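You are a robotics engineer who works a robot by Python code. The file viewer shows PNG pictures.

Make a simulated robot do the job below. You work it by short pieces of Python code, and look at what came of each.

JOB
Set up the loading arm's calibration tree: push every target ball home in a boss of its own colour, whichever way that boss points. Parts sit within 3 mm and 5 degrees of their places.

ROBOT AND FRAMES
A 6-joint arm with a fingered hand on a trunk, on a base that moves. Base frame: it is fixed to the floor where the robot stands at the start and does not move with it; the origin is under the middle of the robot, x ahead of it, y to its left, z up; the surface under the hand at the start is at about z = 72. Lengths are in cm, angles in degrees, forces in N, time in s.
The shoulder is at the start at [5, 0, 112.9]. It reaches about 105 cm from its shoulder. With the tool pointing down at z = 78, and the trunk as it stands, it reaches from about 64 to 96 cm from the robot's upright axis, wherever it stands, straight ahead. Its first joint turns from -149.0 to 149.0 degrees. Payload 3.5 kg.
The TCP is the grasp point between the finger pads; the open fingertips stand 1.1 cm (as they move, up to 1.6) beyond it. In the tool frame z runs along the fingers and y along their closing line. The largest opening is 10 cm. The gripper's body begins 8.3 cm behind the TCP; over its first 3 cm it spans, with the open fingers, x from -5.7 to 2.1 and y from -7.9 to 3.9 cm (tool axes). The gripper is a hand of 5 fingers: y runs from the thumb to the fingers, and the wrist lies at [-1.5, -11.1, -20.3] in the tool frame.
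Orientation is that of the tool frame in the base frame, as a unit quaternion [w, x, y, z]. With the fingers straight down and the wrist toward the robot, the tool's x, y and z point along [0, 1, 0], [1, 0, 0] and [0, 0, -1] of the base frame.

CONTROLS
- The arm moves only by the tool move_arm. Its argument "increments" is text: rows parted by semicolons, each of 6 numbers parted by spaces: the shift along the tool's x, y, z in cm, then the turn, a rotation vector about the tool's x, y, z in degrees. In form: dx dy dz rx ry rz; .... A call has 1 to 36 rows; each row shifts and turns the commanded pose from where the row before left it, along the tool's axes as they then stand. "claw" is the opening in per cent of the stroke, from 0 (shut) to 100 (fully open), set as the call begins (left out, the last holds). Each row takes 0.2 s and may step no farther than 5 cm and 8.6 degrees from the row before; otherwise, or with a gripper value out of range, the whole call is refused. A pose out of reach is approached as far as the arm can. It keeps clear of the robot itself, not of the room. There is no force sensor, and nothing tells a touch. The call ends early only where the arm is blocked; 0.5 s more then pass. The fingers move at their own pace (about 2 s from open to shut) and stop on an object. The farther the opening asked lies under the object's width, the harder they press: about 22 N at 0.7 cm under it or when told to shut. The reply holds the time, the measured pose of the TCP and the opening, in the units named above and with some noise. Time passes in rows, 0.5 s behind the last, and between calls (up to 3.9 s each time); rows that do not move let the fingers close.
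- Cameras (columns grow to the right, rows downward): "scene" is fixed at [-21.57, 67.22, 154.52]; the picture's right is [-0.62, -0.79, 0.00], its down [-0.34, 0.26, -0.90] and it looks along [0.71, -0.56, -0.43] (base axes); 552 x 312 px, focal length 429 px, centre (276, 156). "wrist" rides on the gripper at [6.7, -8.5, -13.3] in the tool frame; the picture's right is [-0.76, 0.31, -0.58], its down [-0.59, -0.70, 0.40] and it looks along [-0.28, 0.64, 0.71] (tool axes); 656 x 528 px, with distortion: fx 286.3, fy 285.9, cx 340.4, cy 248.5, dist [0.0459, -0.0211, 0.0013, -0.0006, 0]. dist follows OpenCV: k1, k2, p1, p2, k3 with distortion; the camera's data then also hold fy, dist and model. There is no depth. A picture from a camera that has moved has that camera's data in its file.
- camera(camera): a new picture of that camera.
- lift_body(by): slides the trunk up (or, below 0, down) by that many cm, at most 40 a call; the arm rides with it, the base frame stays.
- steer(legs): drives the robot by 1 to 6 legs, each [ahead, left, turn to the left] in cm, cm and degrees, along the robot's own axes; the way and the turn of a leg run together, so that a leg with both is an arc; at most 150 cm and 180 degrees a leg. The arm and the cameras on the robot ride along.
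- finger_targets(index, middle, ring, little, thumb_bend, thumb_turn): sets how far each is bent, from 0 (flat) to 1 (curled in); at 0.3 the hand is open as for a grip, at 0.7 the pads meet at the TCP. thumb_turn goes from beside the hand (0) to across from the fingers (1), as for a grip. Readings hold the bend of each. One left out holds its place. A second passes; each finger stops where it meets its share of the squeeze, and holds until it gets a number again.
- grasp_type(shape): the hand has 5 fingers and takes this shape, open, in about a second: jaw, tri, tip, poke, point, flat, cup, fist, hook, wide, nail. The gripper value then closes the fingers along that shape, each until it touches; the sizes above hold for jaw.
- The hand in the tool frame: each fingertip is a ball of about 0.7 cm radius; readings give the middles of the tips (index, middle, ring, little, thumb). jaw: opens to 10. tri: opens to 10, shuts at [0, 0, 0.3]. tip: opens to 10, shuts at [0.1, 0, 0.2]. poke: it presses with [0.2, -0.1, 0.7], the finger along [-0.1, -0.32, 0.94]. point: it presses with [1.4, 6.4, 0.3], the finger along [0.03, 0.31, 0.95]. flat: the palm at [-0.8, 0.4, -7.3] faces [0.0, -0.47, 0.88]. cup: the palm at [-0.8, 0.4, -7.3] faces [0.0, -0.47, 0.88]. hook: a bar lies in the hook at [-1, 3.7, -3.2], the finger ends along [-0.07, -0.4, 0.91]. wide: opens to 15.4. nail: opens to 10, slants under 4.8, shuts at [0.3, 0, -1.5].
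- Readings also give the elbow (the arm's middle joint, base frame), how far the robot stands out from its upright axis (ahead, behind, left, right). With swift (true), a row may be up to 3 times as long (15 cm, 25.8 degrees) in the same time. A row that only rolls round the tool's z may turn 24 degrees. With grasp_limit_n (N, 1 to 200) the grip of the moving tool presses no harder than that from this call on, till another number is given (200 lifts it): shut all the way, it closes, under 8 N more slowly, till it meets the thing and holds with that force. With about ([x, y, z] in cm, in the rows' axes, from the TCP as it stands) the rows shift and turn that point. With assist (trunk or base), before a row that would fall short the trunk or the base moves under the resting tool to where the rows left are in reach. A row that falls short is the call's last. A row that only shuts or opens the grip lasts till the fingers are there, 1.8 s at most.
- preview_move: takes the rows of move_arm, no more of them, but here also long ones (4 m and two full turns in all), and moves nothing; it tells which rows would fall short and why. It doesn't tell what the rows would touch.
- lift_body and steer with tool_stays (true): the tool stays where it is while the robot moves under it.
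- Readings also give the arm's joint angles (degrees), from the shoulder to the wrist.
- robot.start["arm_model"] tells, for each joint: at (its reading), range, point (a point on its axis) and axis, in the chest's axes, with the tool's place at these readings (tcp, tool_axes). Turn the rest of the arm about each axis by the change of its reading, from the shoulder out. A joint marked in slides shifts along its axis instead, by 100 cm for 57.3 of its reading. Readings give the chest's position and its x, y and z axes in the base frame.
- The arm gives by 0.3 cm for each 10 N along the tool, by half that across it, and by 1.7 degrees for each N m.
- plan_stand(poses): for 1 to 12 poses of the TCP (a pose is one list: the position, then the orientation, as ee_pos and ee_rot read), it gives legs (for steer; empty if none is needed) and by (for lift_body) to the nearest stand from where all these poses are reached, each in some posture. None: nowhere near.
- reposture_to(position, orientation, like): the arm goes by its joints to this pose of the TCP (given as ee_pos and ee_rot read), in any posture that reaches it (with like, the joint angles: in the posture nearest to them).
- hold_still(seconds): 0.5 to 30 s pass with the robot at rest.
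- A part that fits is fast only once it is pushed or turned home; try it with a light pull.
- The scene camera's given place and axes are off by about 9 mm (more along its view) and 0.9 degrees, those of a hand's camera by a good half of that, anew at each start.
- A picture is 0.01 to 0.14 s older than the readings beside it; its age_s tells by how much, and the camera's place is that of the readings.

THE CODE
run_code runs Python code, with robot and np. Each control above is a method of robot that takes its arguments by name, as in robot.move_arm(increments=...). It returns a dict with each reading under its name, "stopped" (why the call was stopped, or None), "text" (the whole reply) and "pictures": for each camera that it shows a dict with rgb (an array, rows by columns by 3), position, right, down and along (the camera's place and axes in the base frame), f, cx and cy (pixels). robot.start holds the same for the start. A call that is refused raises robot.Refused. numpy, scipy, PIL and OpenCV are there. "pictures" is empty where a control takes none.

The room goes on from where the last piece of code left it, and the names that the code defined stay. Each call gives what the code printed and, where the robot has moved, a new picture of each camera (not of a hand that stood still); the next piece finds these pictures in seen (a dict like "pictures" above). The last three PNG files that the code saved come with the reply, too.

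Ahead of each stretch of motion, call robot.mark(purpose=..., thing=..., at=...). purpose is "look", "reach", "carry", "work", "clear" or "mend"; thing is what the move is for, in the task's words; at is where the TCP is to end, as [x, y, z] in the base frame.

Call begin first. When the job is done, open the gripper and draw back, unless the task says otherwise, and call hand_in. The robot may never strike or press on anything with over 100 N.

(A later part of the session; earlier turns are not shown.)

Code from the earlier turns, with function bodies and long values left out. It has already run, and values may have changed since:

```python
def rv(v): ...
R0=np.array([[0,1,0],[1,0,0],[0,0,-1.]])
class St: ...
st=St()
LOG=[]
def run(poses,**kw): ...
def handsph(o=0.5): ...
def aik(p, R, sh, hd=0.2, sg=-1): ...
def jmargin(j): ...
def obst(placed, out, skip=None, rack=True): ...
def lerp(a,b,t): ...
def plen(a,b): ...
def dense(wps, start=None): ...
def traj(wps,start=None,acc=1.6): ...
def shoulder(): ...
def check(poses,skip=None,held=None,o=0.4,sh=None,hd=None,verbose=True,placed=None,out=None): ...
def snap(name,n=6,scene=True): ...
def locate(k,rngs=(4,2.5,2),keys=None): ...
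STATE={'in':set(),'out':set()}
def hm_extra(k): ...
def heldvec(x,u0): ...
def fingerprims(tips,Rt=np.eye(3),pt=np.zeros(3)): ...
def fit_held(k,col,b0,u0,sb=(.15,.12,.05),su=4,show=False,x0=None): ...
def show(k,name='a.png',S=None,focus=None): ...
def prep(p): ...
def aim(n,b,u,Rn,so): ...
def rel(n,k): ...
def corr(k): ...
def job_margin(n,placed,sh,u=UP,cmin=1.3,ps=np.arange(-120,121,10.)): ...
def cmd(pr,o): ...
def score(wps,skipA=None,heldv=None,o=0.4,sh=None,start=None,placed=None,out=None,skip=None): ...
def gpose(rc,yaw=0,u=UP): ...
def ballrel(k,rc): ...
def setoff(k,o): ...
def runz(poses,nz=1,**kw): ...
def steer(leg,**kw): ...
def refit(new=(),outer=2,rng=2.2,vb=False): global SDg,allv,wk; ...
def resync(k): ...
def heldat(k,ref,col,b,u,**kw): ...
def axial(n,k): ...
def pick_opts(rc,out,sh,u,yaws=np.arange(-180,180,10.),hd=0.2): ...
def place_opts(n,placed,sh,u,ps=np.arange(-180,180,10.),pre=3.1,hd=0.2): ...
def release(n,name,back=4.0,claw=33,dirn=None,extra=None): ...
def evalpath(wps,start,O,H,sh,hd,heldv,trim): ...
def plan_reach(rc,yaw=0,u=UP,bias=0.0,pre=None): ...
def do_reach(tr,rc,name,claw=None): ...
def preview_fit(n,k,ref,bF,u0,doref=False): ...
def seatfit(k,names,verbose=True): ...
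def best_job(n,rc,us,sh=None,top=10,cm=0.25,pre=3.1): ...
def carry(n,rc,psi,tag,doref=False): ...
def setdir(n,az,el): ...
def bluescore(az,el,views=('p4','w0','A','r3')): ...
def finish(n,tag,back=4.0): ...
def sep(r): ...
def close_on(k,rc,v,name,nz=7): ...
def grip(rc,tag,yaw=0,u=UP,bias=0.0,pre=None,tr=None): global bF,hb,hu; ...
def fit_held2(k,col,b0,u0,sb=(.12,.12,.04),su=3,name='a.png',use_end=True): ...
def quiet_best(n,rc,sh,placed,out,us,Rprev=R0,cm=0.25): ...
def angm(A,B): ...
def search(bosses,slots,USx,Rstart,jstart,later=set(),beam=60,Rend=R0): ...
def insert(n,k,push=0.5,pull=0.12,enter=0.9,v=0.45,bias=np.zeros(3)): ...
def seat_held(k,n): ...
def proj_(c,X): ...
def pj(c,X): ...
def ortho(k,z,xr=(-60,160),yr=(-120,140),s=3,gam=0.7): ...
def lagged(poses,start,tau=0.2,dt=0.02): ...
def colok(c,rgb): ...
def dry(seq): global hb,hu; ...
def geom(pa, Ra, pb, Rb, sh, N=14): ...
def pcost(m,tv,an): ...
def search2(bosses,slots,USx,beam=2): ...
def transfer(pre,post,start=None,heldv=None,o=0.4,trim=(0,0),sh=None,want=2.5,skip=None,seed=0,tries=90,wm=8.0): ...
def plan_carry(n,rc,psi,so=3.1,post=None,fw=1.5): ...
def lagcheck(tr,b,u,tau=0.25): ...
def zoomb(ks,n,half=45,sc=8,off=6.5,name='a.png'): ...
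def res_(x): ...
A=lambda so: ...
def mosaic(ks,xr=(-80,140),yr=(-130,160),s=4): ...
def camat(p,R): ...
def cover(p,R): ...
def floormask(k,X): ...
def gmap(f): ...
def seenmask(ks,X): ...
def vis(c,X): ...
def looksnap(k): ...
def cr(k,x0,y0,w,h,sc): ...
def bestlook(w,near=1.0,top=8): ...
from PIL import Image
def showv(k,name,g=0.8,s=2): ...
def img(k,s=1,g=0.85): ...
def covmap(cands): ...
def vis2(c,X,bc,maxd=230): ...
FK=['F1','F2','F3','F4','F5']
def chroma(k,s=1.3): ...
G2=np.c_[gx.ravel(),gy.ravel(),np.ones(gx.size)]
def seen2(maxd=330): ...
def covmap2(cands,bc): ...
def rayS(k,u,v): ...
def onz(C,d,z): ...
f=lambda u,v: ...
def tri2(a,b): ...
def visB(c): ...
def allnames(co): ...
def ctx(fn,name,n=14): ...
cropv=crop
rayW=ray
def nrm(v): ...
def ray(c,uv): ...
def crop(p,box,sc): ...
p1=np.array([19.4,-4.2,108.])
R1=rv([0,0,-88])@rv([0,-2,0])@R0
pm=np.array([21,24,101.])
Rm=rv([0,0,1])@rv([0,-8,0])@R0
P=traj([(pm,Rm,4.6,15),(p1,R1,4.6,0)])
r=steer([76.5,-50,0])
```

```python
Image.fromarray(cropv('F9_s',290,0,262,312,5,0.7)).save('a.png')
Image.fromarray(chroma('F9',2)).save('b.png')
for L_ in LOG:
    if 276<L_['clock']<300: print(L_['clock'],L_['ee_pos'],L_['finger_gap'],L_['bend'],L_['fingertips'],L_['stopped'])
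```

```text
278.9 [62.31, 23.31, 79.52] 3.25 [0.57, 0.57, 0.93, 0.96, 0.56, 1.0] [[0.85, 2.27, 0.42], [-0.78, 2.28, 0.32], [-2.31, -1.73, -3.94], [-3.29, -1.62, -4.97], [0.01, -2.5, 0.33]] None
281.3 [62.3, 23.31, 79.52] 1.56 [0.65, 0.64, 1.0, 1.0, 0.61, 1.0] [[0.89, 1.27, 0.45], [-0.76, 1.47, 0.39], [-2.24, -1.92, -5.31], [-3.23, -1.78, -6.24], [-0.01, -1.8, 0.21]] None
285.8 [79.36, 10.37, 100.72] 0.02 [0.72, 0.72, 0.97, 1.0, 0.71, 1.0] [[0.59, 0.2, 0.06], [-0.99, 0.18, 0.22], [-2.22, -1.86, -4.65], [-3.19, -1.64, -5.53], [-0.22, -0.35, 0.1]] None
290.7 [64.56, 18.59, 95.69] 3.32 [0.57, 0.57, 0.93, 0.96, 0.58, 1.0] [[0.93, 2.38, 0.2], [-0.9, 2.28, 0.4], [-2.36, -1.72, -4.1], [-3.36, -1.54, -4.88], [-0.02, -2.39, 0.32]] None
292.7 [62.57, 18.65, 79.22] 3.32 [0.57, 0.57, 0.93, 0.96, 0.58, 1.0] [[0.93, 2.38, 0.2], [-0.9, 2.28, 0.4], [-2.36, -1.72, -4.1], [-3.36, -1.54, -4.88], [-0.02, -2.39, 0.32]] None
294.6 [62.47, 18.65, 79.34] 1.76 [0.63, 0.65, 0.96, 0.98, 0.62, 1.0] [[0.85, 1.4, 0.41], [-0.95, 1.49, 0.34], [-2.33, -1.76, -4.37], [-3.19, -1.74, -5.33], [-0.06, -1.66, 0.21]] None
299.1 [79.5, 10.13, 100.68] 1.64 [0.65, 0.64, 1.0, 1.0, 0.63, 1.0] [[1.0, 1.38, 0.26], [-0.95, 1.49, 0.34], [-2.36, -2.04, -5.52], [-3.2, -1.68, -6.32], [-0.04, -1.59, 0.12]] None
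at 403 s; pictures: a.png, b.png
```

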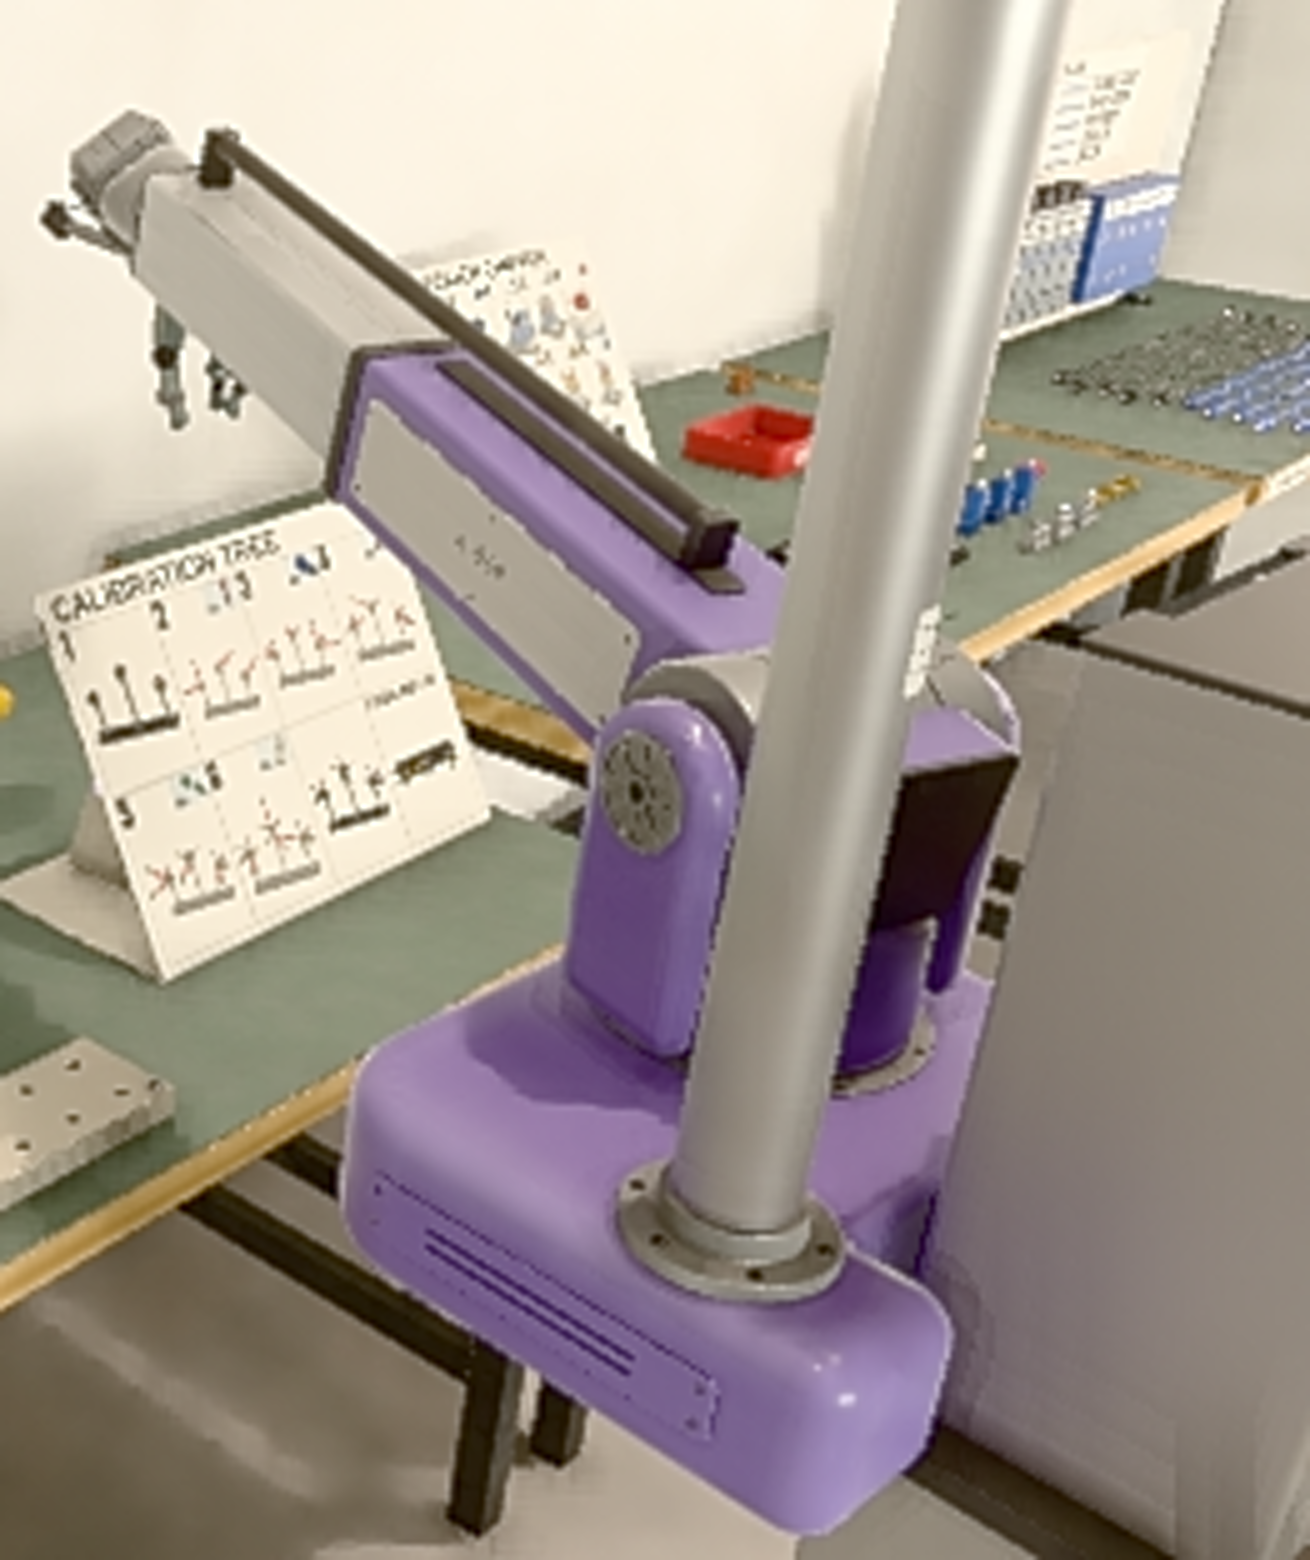

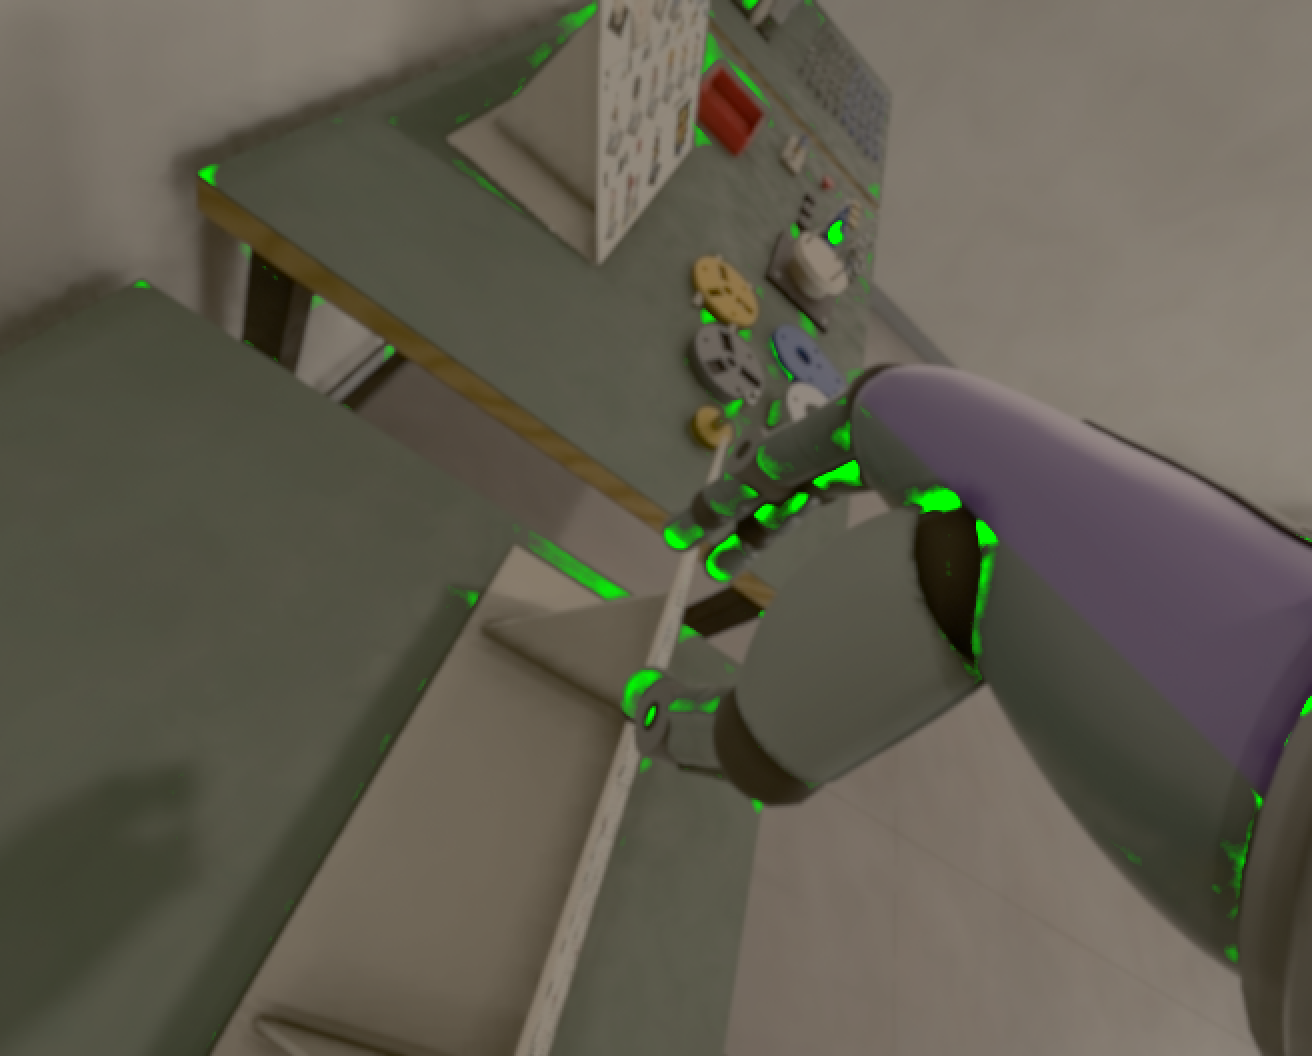

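```python
Image.fromarray(cropv('F1',90,0,560,150,3,0.5)).save('a.png')
Image.fromarray(np.hstack([cropv('F6',430,338,200,190,4,0.5),cropv('F3',240,0,240,190,4,0.5)])).save('b.png')
Image.fromarray(np.hstack([cropv('F7',380,378,160,150,5,0.6),cropv('F9',40,70,180,150,5,0.6)])).save('c.png')
```

```text
at 403 s; pictures: a.png, b.png, c.png
```

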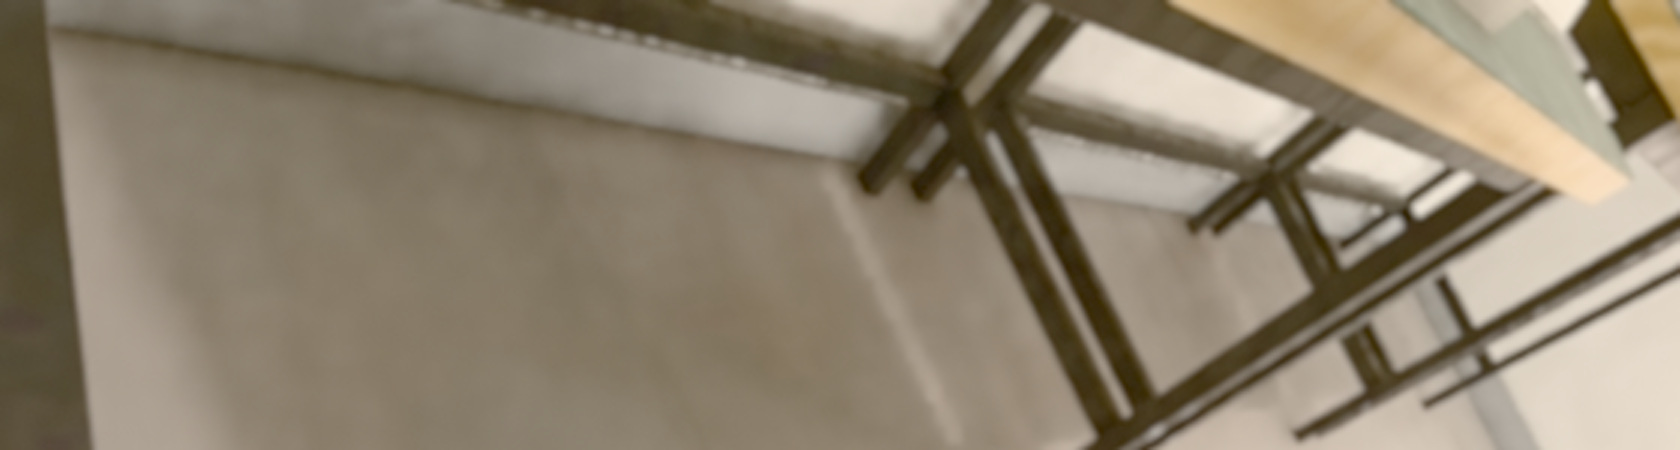

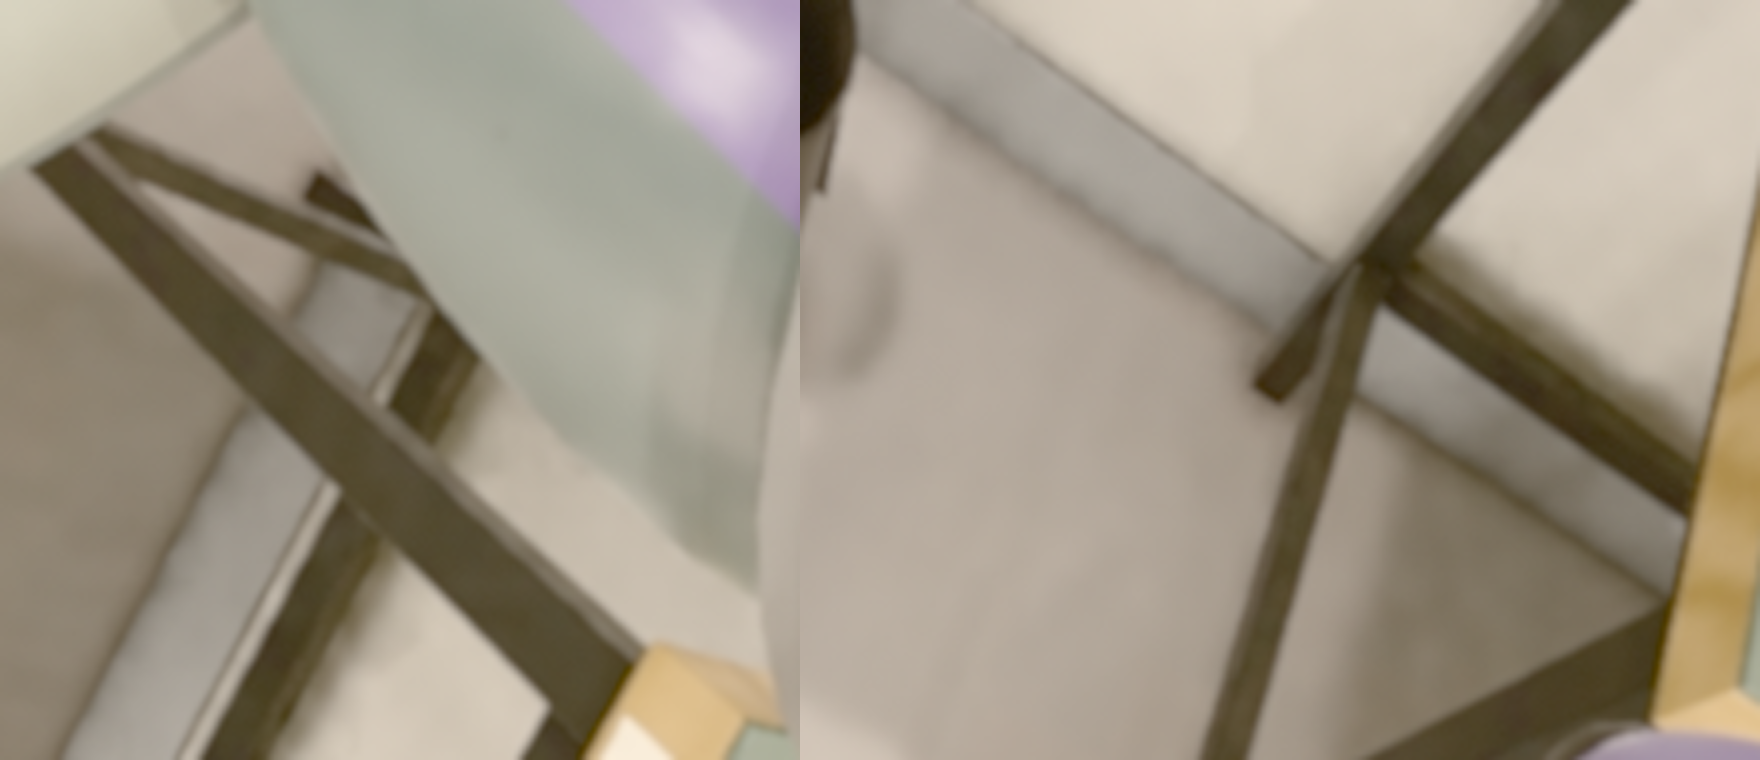

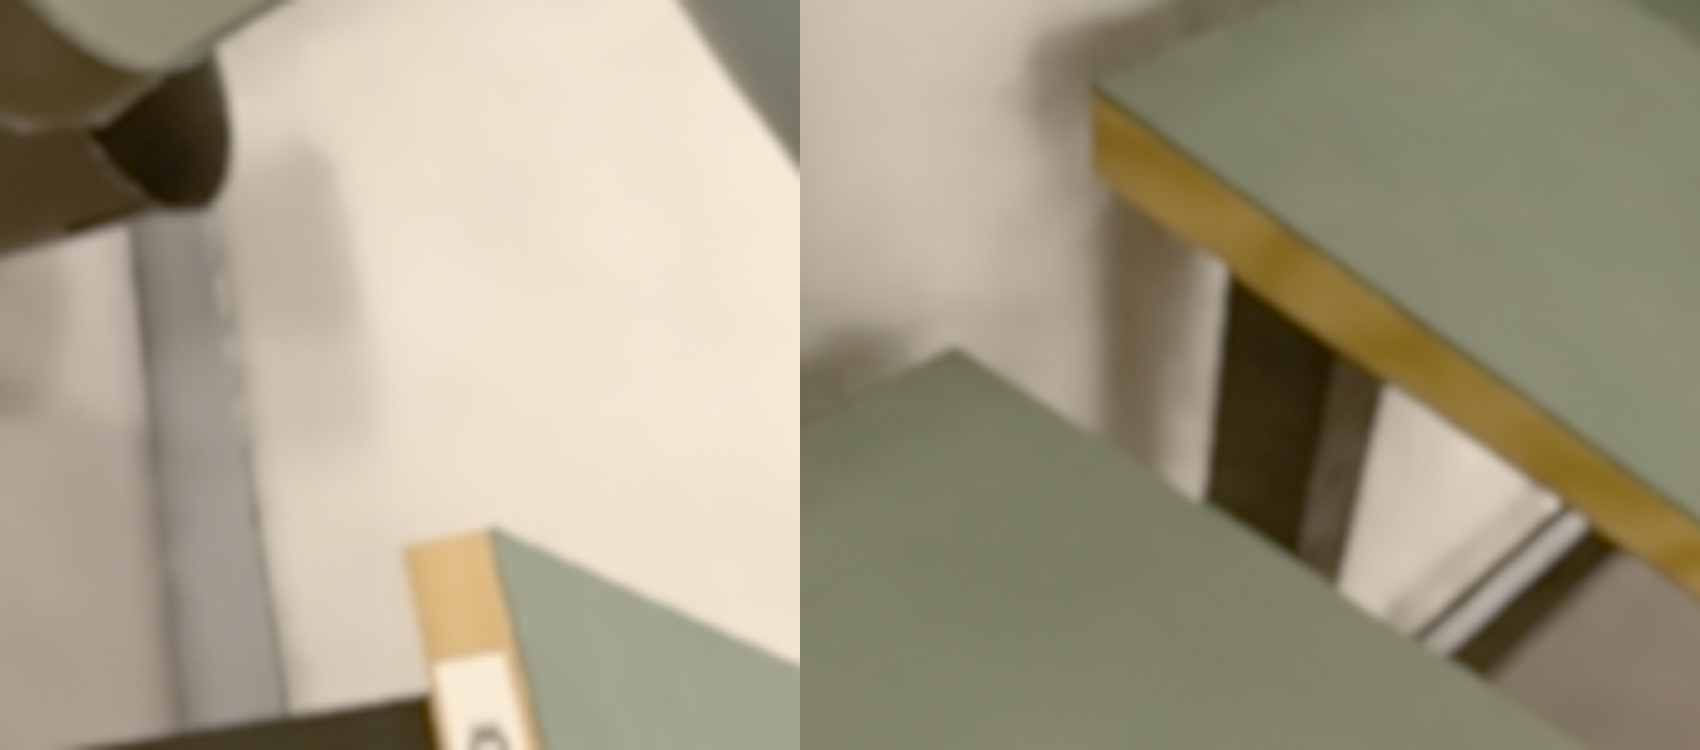

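```python
for j_ in robot.start['arm_model']['joints'] if isinstance(robot.start['arm_model'],dict) and 'joints' in robot.start['arm_model'] else [robot.start['arm_model']]: print(j_)
for k_,uv in (('F3',(210,94)),('F3',(30,90)),('F6',(517,155)),('F6',(596,215)),('F7',(323,324)),('F7',(342,200)),('F7',(352,405)),('F3',(358,98)),('F3',(314,234))):
    C_,d_=rayW(k_,*uv);print(k_,uv,onz(C_,d_,0).round(1))
print('bin rim',tri2(rayW('F3',215,38),rayW('F7',402,405)).round(1))
print('shelf corner',tri2(rayW('F6',580,132),rayW('F7',350,295)).round(1))
```

```text
{'at': [49.24, 117.9, 0.0, 14.96, 27.13, -91.51, -42.04], 'range': [[-147.0, 147.0], [38.0, 138.0], [0.0, 0.0], [0.0, 19.0], [-164.0, 164.0], [-115.0, 115.0], [-172.0, 172.0]], 'point': [[4.95, 0.05, -12.97], [4.95, 0.06, 0.03], [25.71, -24.04, 16.9], [41.92, -42.84, 30.07], [41.92, -42.84, 30.07], [47.69, -49.54, 34.75], [51.6, -49.54, 29.56]], 'axis': [[0.0005, -0.0005, -1.0], [-0.7575, -0.6529, 0.0], [0.0, 0.0, 0.0], [0.5768, -0.6692, 0.4685], [0.5768, -0.6692, 0.4685], [-0.5347, -0.7428, -0.4029], [0.6022, -0.0005, -0.7984]], 'slides': [False, False, False, True, False, False, False], 'tcp': [58.82, -48.05, 14.46], 'tool_axes': [[0.0, 1.0, -0.0006], [1.0, 0.0, 0.0005], [0.0005, -0.0006, -1.0]]}
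F3 (210, 94) [ 85.6 101.4   0. ]
F3 (30, 90) [ 60.2 135.    0. ]
F6 (517, 155) [ 60.6 136.1   0. ]
F6 (596, 215) [110.3 140.1   0. ]
F7 (323, 324) [ 61.5 136.7   0. ]
F7 (342, 200) [ 52.4 277.5  -0. ]
F7 (352, 405) [ 85.5 105.8   0. ]
F3 (358, 98) [119.   56.8   0. ]
F3 (314, 234) [59.1 52.9  0. ]
bin rim [85.8 99.1 26.8]
shelf corner [ 58.1 137.9  24.1]
at 403 s; pictures: none, as the robot has not moved
```

```python
bc=np.array(st.last['robot x, y, heading'][:2]);sh=shoulder()
S=seen2();dd=np.linalg.norm(G2[:,:2]-[60,15],axis=1);w=(~S)*np.exp(-dd/70)*0.15+(np.linalg.norm(G2[:,:2]-[-58,29],axis=1)<40)*1.0+(np.linalg.norm(G2[:,:2]-[-30,15],axis=1)<35)*0.3
res=[]
for az in (70,80,90):
  for rad in (60,70):
    for z in (90,100):
      for yaw in range(-100,61,20):
        for pitch in (0,20,40,55):
            R=rv([0,0,yaw])@rv([0,pitch,0])@R0;p=np.r_[sh[:2]+rad*np.array([np.cos(np.radians(az)),np.sin(np.radians(az))]),z]
            m=jmargin(aik(p[None],R[None],sh))[0]
            if m>10:
                g=(w*vis2(camat(p,R),G2,bc,330)).sum()/w.sum();res.append((g,*p,yaw,pitch,m))
res=np.array(sorted(res,reverse=True));print(res[:12].round(2))
```

```text
[[  0.97  24.57  39.21  90.    20.    55.    18.17]
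 [  0.97  34.99  38.3   90.    20.    55.    15.72]
 [  0.97  36.72  48.15  90.    20.    55.    15.76]
 [  0.97  34.99  38.3  100.     0.    40.    14.9 ]
 [  0.96  24.57  39.21  90.     0.    40.    24.96]
 [  0.96  24.57  49.21 100.    20.    55.    10.73]
 [  0.96  45.09  35.59  90.     0.    55.    18.17]
 [  0.96  24.57  39.21 100.     0.    40.    15.3 ]
 [  0.96  24.57  49.21  90.    20.    55.    18.27]
 [  0.95  48.51  44.99  90.     0.    55.    18.27]
 [  0.95  24.57  49.21 100.     0.    40.    16.69]
 [  0.95  48.51  44.99 100.     0.    55.    10.73]]
at 403 s; pictures: none, as the robot has not moved
```

```python
p1=np.array([36,46,98.]);R1=rv([0,0,0])@rv([0,40,0])@R0
wp=[(np.array([78,-38,109.]),rv([0,0,-75])@rv([0,5,0])@R0,4.6,14),(np.array([68,2,106.]),rv([0,0,-45])@rv([0,18,0])@R0,4.6,18),(p1,R1,4.6,0)]
P=traj(wp);c=check(P)
J=aik(np.array([p for p,R in P]),np.array([R for p,R in P]),shoulder());print(J[::3].round(0));print(jmargin(J).round(0))
```

```text
rows 29 clear [11.14  8.53 24.15] @ [10  2 24] held 9.0 @ 0 jm -2.0 @ 13 dj [5. 1. 0. 2. 2. 2. 2.] end [-76.  97.   0.  11.   3. -97.  77.]
[[  17.  102.    0.   15.  -36.  -87.   67.]
 [  14.  105.    0.    9.  -32.  -90.   63.]
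 [   7.  108.    0.    3.  -29.  -94.   60.]
 [  -5.  110.    0.    0.  -26. -100.   62.]
 [ -19.  110.    0.   -0.  -23. -103.   67.]
 [ -34.  109.    0.   -0.  -19. -105.   72.]
 [ -47.  106.    0.    1.  -14. -105.   76.]
 [ -59.  103.    0.    3.   -8. -104.   79.]
 [ -69.  100.    0.    7.   -2. -101.   79.]
 [ -76.   97.    0.   11.    2.  -98.   77.]]
[19. 27. 26. 25. 24. 23. 18. 10.  5.  2. -0. -2. -2. -2. -1. -0.  1.  4.  6.  9. 10. 11. 12. 13. 14. 15. 17. 17. 18.]
at 403 s; pictures: none, as the robot has not moved
```

```python
p1=np.array([36,48,98.]);R1=rv([0,0,0])@rv([0,40,0])@R0
wp=[(np.array([83,-34,110.]),rv([0,0,-80])@rv([0,5,0])@R0,4.6,14),(np.array([71,6,110.]),rv([0,0,-60])@rv([0,14,0])@R0,4.6,14),(np.array([54,33,104.]),rv([0,0,-28])@rv([0,28,0])@R0,4.6,14),(p1,R1,4.6,0)]
P=traj(wp);c=check(P)
J=aik(np.array([p for p,R in P]),np.array([R for p,R in P]),shoulder());print(J[::3].round(0));print(jmargin(J).round(0))
```

```text
rows 29 clear [ 7.95  8.88 24.72] @ [14  1 25] held 9.0 @ 0 jm 4.2 @ 15 dj [5. 1. 0. 2. 2. 2. 2.] end [-76.  96.   0.  12.   3. -97.  77.]
[[  16.  102.    0.   15.  -36.  -88.   68.]
 [  11.  105.    0.   10.  -33.  -92.   67.]
 [   2.  108.    0.    6.  -31.  -99.   69.]
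 [ -11.  110.    0.    4.  -29. -105.   74.]
 [ -25.  111.    0.    3.  -27. -109.   81.]
 [ -38.  110.    0.    4.  -23. -111.   87.]
 [ -50.  107.    0.    5.  -17. -109.   89.]
 [ -60.  104.    0.    7.  -10. -105.   88.]
 [ -69.  100.    0.    9.   -3. -101.   83.]
 [ -76.   97.    0.   12.    2.  -97.   78.]]
[19. 25. 25. 23. 21. 19. 16. 14. 12. 10.  9.  7.  6.  5.  4.  4.  4.  5.  6.  7.  9. 10. 12. 13. 14. 16. 17. 18. 18.]
at 403 s; pictures: none, as the robot has not moved
```

```python
wp=[(np.array([84,-34,110.]),rv([0,0,-80])@rv([0,2,0])@R0,4.6,14),(np.array([72,6,109.]),rv([0,0,-66])@rv([0,6,0])@R0,4.6,14),(np.array([56,33,103.]),rv([0,0,-34])@rv([0,21,0])@R0,4.6,14),(p1,R1,4.6,0)]
P=traj(wp);c=check(P)
assert c[0]>6 and c[2]>6,c
robot.mark(purpose='look',thing='dropped green target ball',at=[float(v) for v in p1])
r=run(P);print(r['stopped'],r['ee_pos'])
looksnap('F10');FK.append('F10')
```

```text
rows 30 clear [ 7.29  8.91 24.18] @ [15  2 26] held 9.0 @ 0 jm 3.1 @ 16 dj [5. 1. 0. 2. 3. 2. 3.] end [-76.  96.   0.  12.   3. -97.  77.]
Traceback (most recent call last):
  File "code194", line 3, in <module>
    assert c[0]>6 and c[2]>6,c
           ^^^^^^^^^^^^^^^^^
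AssertionError: (np.float64(7.292046981476718), np.float64(9.0), np.float64(3.114197341296517))
at 403 s; pictures: none, as the robot has not moved
```

```python
import io,contextlib
best=None;rs=np.random.RandomState(0);x=np.array([84,-34,110,-80,2, 73,6,109,-66,8, 58,34,104,-34,22.]);sh=shoulder();hd=st.last['robot x, y, heading'][2]
O_=obst(STATE['in'],STATE['out'],None);HS=handsph(0.4)
def mkw(x): return [(x[i:i+3],rv([0,0,x[i+3]])@rv([0,x[i+4],0])@R0,4.6,14) for i in (0,5,10)]+[(p1,R1,4.6,0)]
def cst(x):
    c_,m_,dj_,L_=evalpath(mkw(x),(st.p,st.R),O_,HS,sh,hd,None,(0,0));return L_+20*max(0,6.5-c_)+10*max(0,9-m_),(c_,m_,dj_,L_)
cb,inf=cst(x);print(cb,inf)
for i in range(250):
    y=x+rs.randn(15)*np.tile([2,2,2,5,4],3)*(rs.rand(15)<.4);cy,iy=cst(y)
    if cy<cb: x,cb,inf=y,cy,iy
print(cb,inf,x.round(0));P=traj(mkw(x));c=check(P)
```

```text
204.9028247179191 (np.float64(6.3229852108251645), np.float64(3.6617694537103773), np.float64(0.5151764578158122), np.float64(147.98022347152616))
144.61813380315442 (np.float64(6.822318637244608), np.float64(9.052860172838649), np.float64(0.8554074143374835), np.float64(144.61813380315442)) [ 83. -26. 110. -63.  -2.  72.   1. 104. -59.  22.  48.  35. 104. -27.  19.]
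rows 29 clear [ 6.82  8.72 25.38] @ [ 9  2 28] held 9.0 @ 0 jm 9.1 @ 19 dj [5. 2. 0. 2. 5. 2. 4.] end [-76.  96.   0.  12.   3. -97.  77.]
at 403 s; pictures: none, as the robot has not moved
```

```python
robot.mark(purpose='look',thing='dropped green target ball',at=[float(v) for v in p1])
r=run(P);print(r['stopped'],r['ee_pos'])
looksnap('F10');FK.append('F10')
```

```text
t 410.2 pos [35.42, 48.1, 98.16] err [-0.58  0.1   0.16] rot err [-0.31  0.1  -0.21] gap 3.86 j [-76.6, 96.7, 0.0, 12.2, 2.6, -97.0, 77.3] chest [19.39, -20.55, 112.9] STOP: None
None [35.42, 48.1, 98.16]
[]
at 410 s; pictures: scene, wrist, a.png
```

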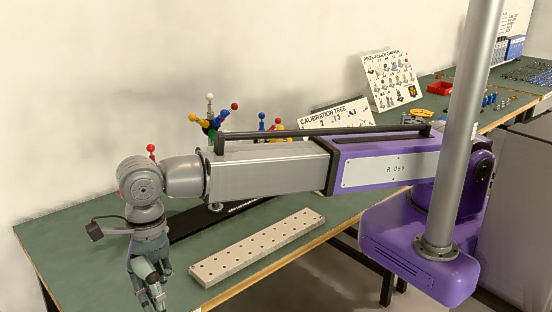

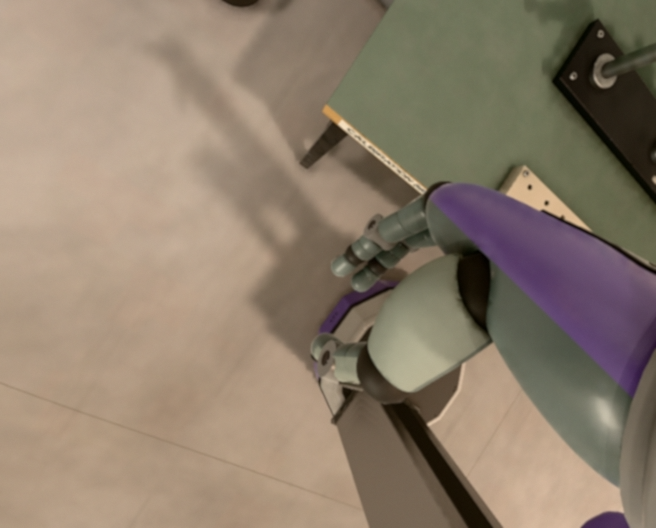

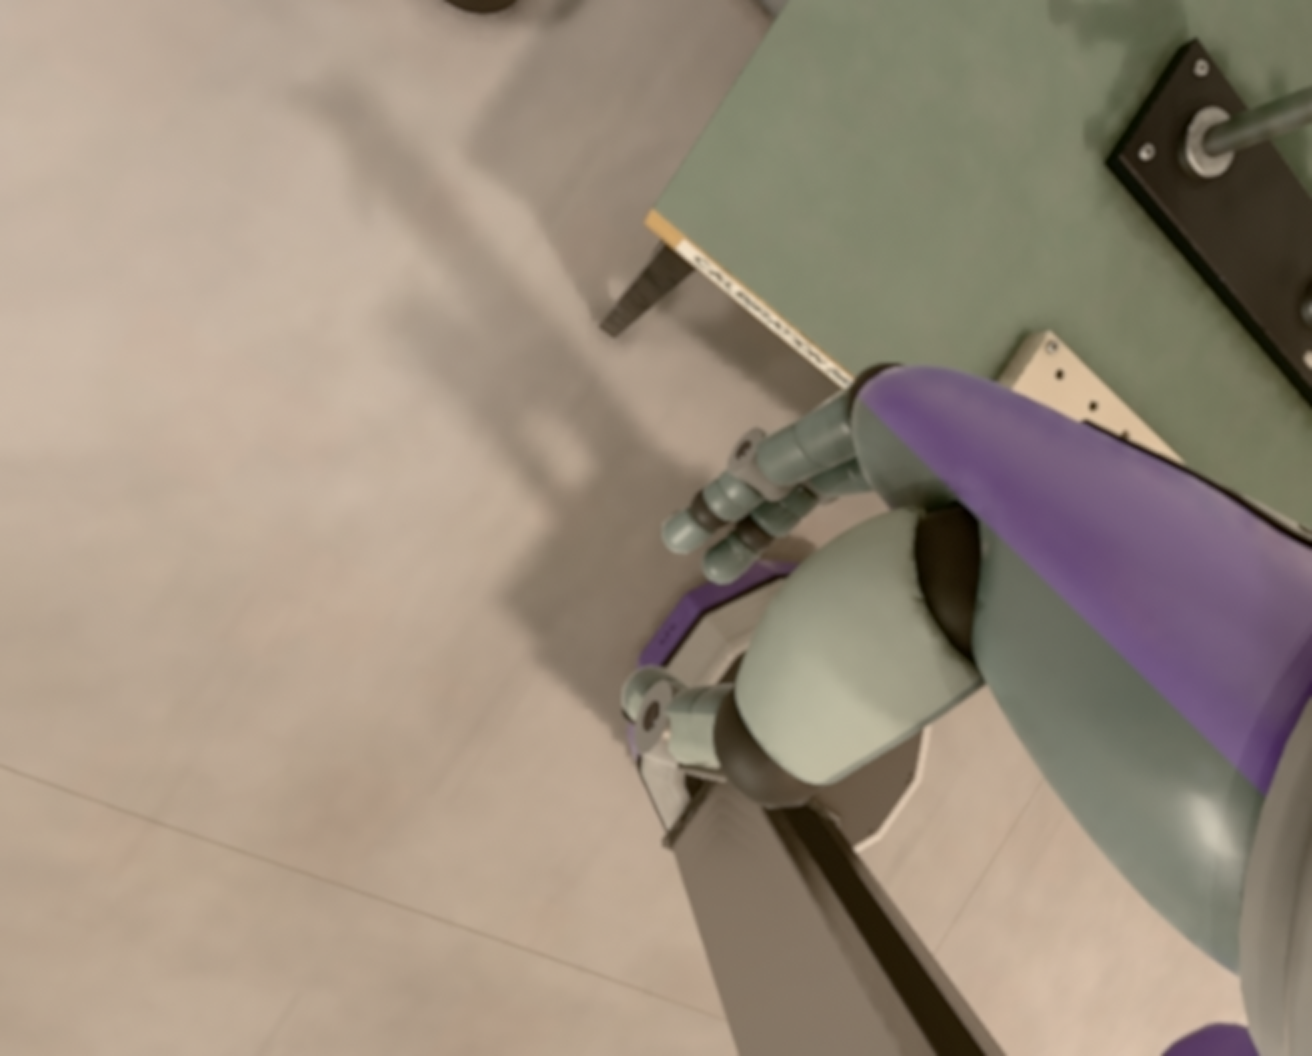

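```python
robot.mark(purpose='look',thing='dropped green target ball (by the bin and the left bench)',at=[30.,118.,98.])
r=steer([-5,70,0])
print(st.p,st.last['robot x, y, heading'],st.last['stopped'])
looksnap('F11');FK.append('F11')
```

```text
t 414.5 pos [30.81, 117.4, 98.13] err [-0.524 -0.187  0.13 ] rot err [-0.49 -0.12 -0.5 ] gap 3.86 j [-76.6, 96.7, 0.0, 12.1, 2.6, -97.0, 77.3] chest [14.27, 49.0, 112.9] STOP: None
base [14.15 48.66 -0.3 ]
[ 31.334 117.587  98.   ] [14.15, 48.66, -0.3] None
[([381.6, 254.3], 9)]
at 414 s; pictures: scene, wrist, a.png
```

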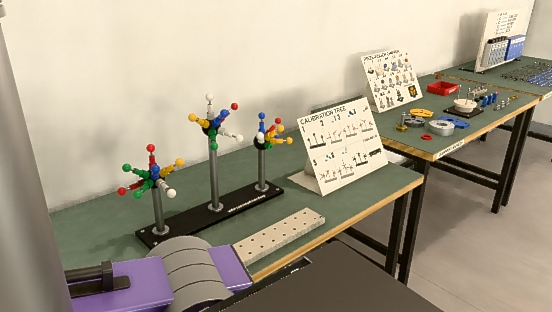

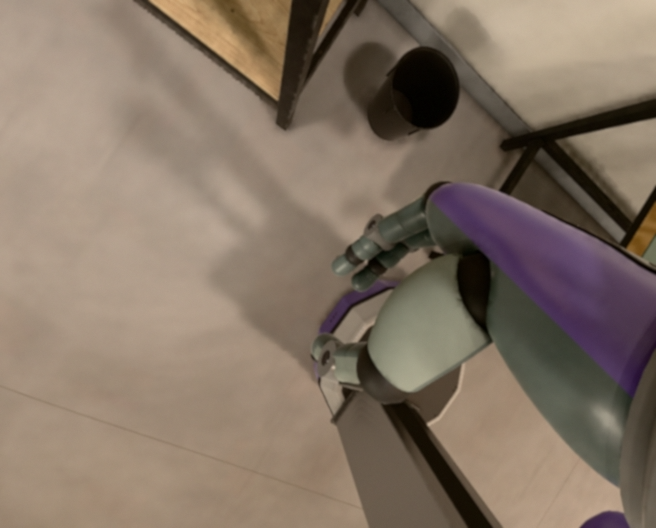

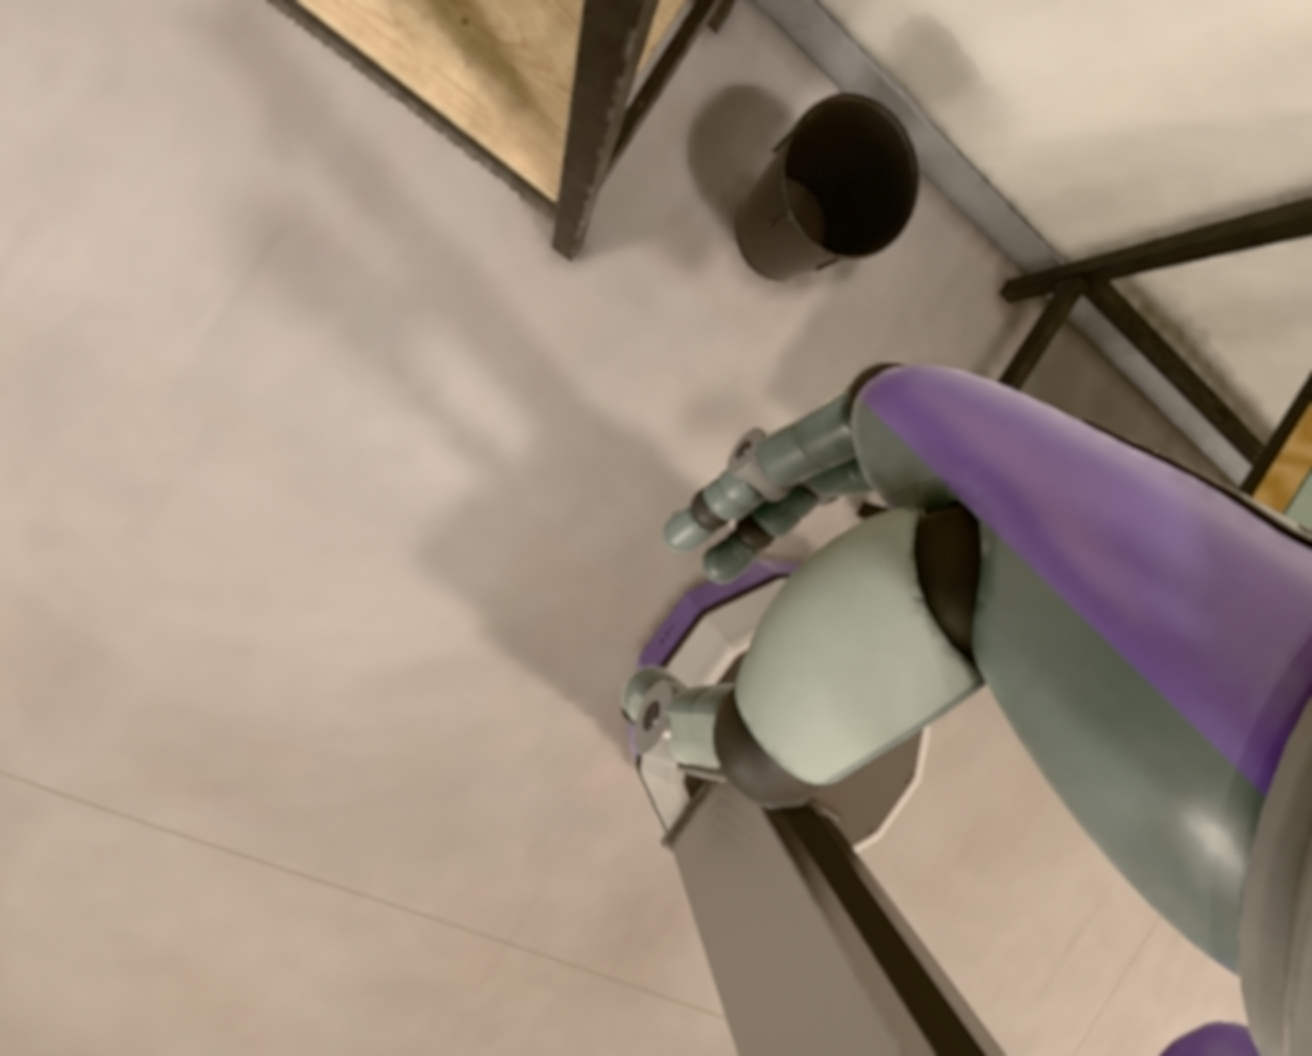

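```python
Image.fromarray(np.hstack([cropv('F11',330,200,110,110,8,0.5),cropv('F11',360,35,110,110,8,0.35)])).save('a.png')
for uv in ((394,139),(369,115),(410,122)): print(onz(*rayW('F11',*uv),0).round(1))
for uv in ((423,47),(459,88),(427,128),(392,85)): print(onz(*rayW('F11',*uv),27).round(1))
print('leg',onz(*rayW('F11',284,129),0).round(1))
# left bench top corner
Image.fromarray(cropv('F7',320,80,200,270,5,0.7)).save('b.png')
```

```text
[ 86.4 100.1  -0. ]
[ 86.2 113.9   0. ]
[96.2 99.   0. ]
[100.1 115.8  27. ]
[100.4  98.9  27. ]
[83.8 99.4 27. ]
[ 85.1 116.3  27. ]
leg [ 59.8 135.4   0. ]
at 414 s; pictures: a.png, b.png
```

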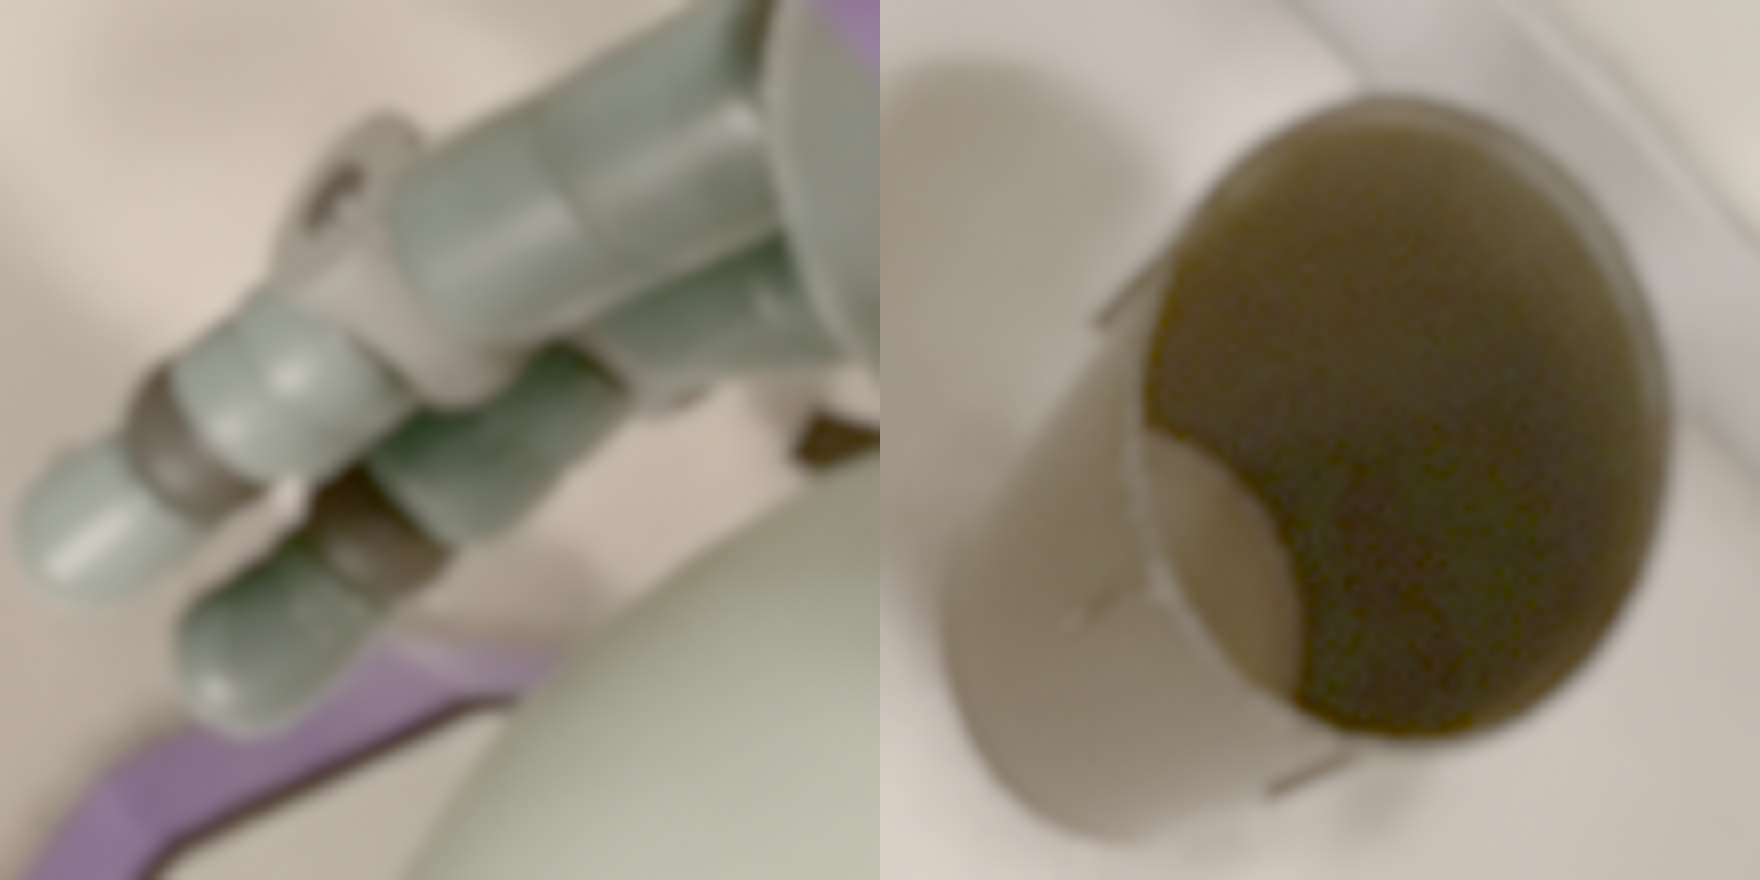

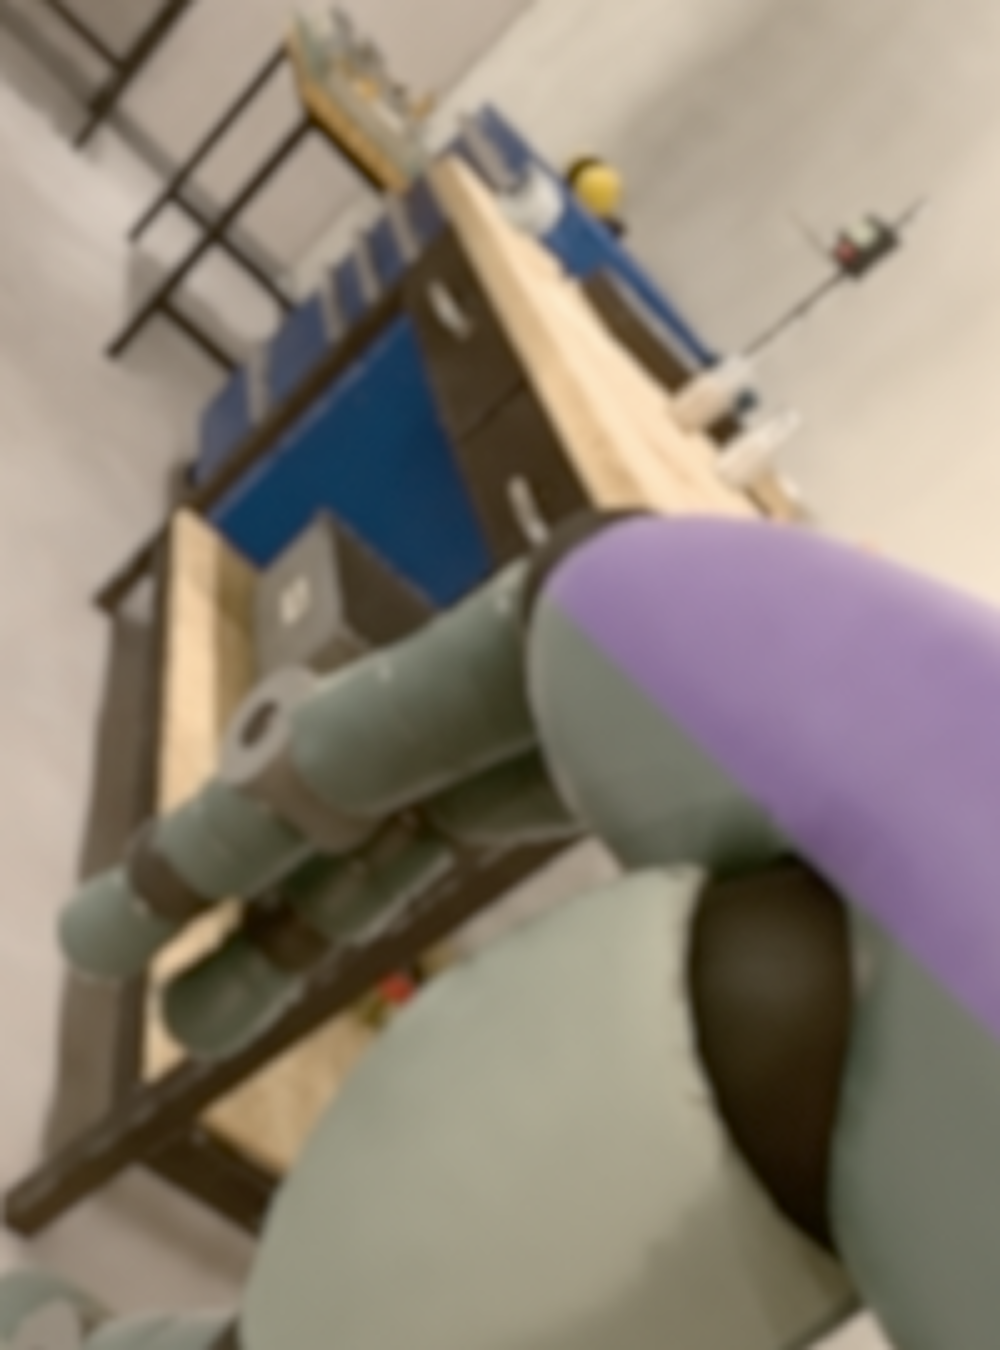

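```python
p1=np.array([86,100,90.]);R1=rv([0,0,60])@rv([0,8,0])@R0
P=traj([(np.array([55,106,97.]),rv([0,0,28])@rv([0,25,0])@R0,4.6,20),(p1,R1,4.6,0)]);c=check(P)
# extent of the hand toward the left bench
pts=np.array([[0,0,1],[6.7,-8.5,-13.3],[8,-10,-13],[-1.5,-11.1,-20.3],[0,7,-3],[-6,4,-8],[3,4,-8]])
for p,R in P[::2]:
    Q=p+pts@R.T;print(p.round(0),'max y of hand at x>50: %.0f'%(max([q[1] for q in Q if q[0]>48]+[0])))
cc=camat(p1,R1);print(cc['position'].round(0),pj(cc,np.array([[92,107,0],[110,110,0],[90,160,0],[90,160,25.]])))
```

```text
rows 16 clear [ 40.39 100.05  14.2 ] @ [15 15 15] held 9.0 @ 0 jm 12.0 @ 15 dj [3. 1. 0. 1. 3. 3. 8.] end [-34.  89.   0.  17.  14. -63. -29.]
[ 32. 117.  98.] max y of hand at x>50: 0
[ 38. 114.  98.] max y of hand at x>50: 0
[ 46. 111.  97.] max y of hand at x>50: 116
[ 54. 108.  96.] max y of hand at x>50: 113
[ 62. 105.  95.] max y of hand at x>50: 111
[ 71. 103.  93.] max y of hand at x>50: 109
[ 79. 101.  92.] max y of hand at x>50: 108
[ 85. 100.  90.] max y of hand at x>50: 107
[ 77.  98. 105.] (array([207.135, 262.689, 215.753, 231.041]), array([321.813, 312.897, 178.215, 139.166]))
at 414 s; pictures: none, as the robot has not moved
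```

```python
robot.mark(purpose='look',thing='dropped green target ball (in or behind the bin)',at=[float(v) for v in p1])
r=run(P);print(r['stopped'],r['ee_pos'])
looksnap('F12');FK.append('F12')
Image.fromarray(cropv('F12',150,260,130,130,7,0.35)).save('b.png')
```

```text
t 418.8 pos [85.59, 100.15, 90.59] err [-0.41  0.15  0.59] rot err [-0.19 -0.56 -0.22] gap 3.86 j [-34.5, 89.5, 0.0, 16.5, 13.4, -63.1, -29.1] chest [14.27, 48.92, 112.89] STOP: None
None [85.59, 100.15, 90.59]
[([250.9, 159.0], 626)]
at 419 s; pictures: scene, wrist, a.png, b.png
```

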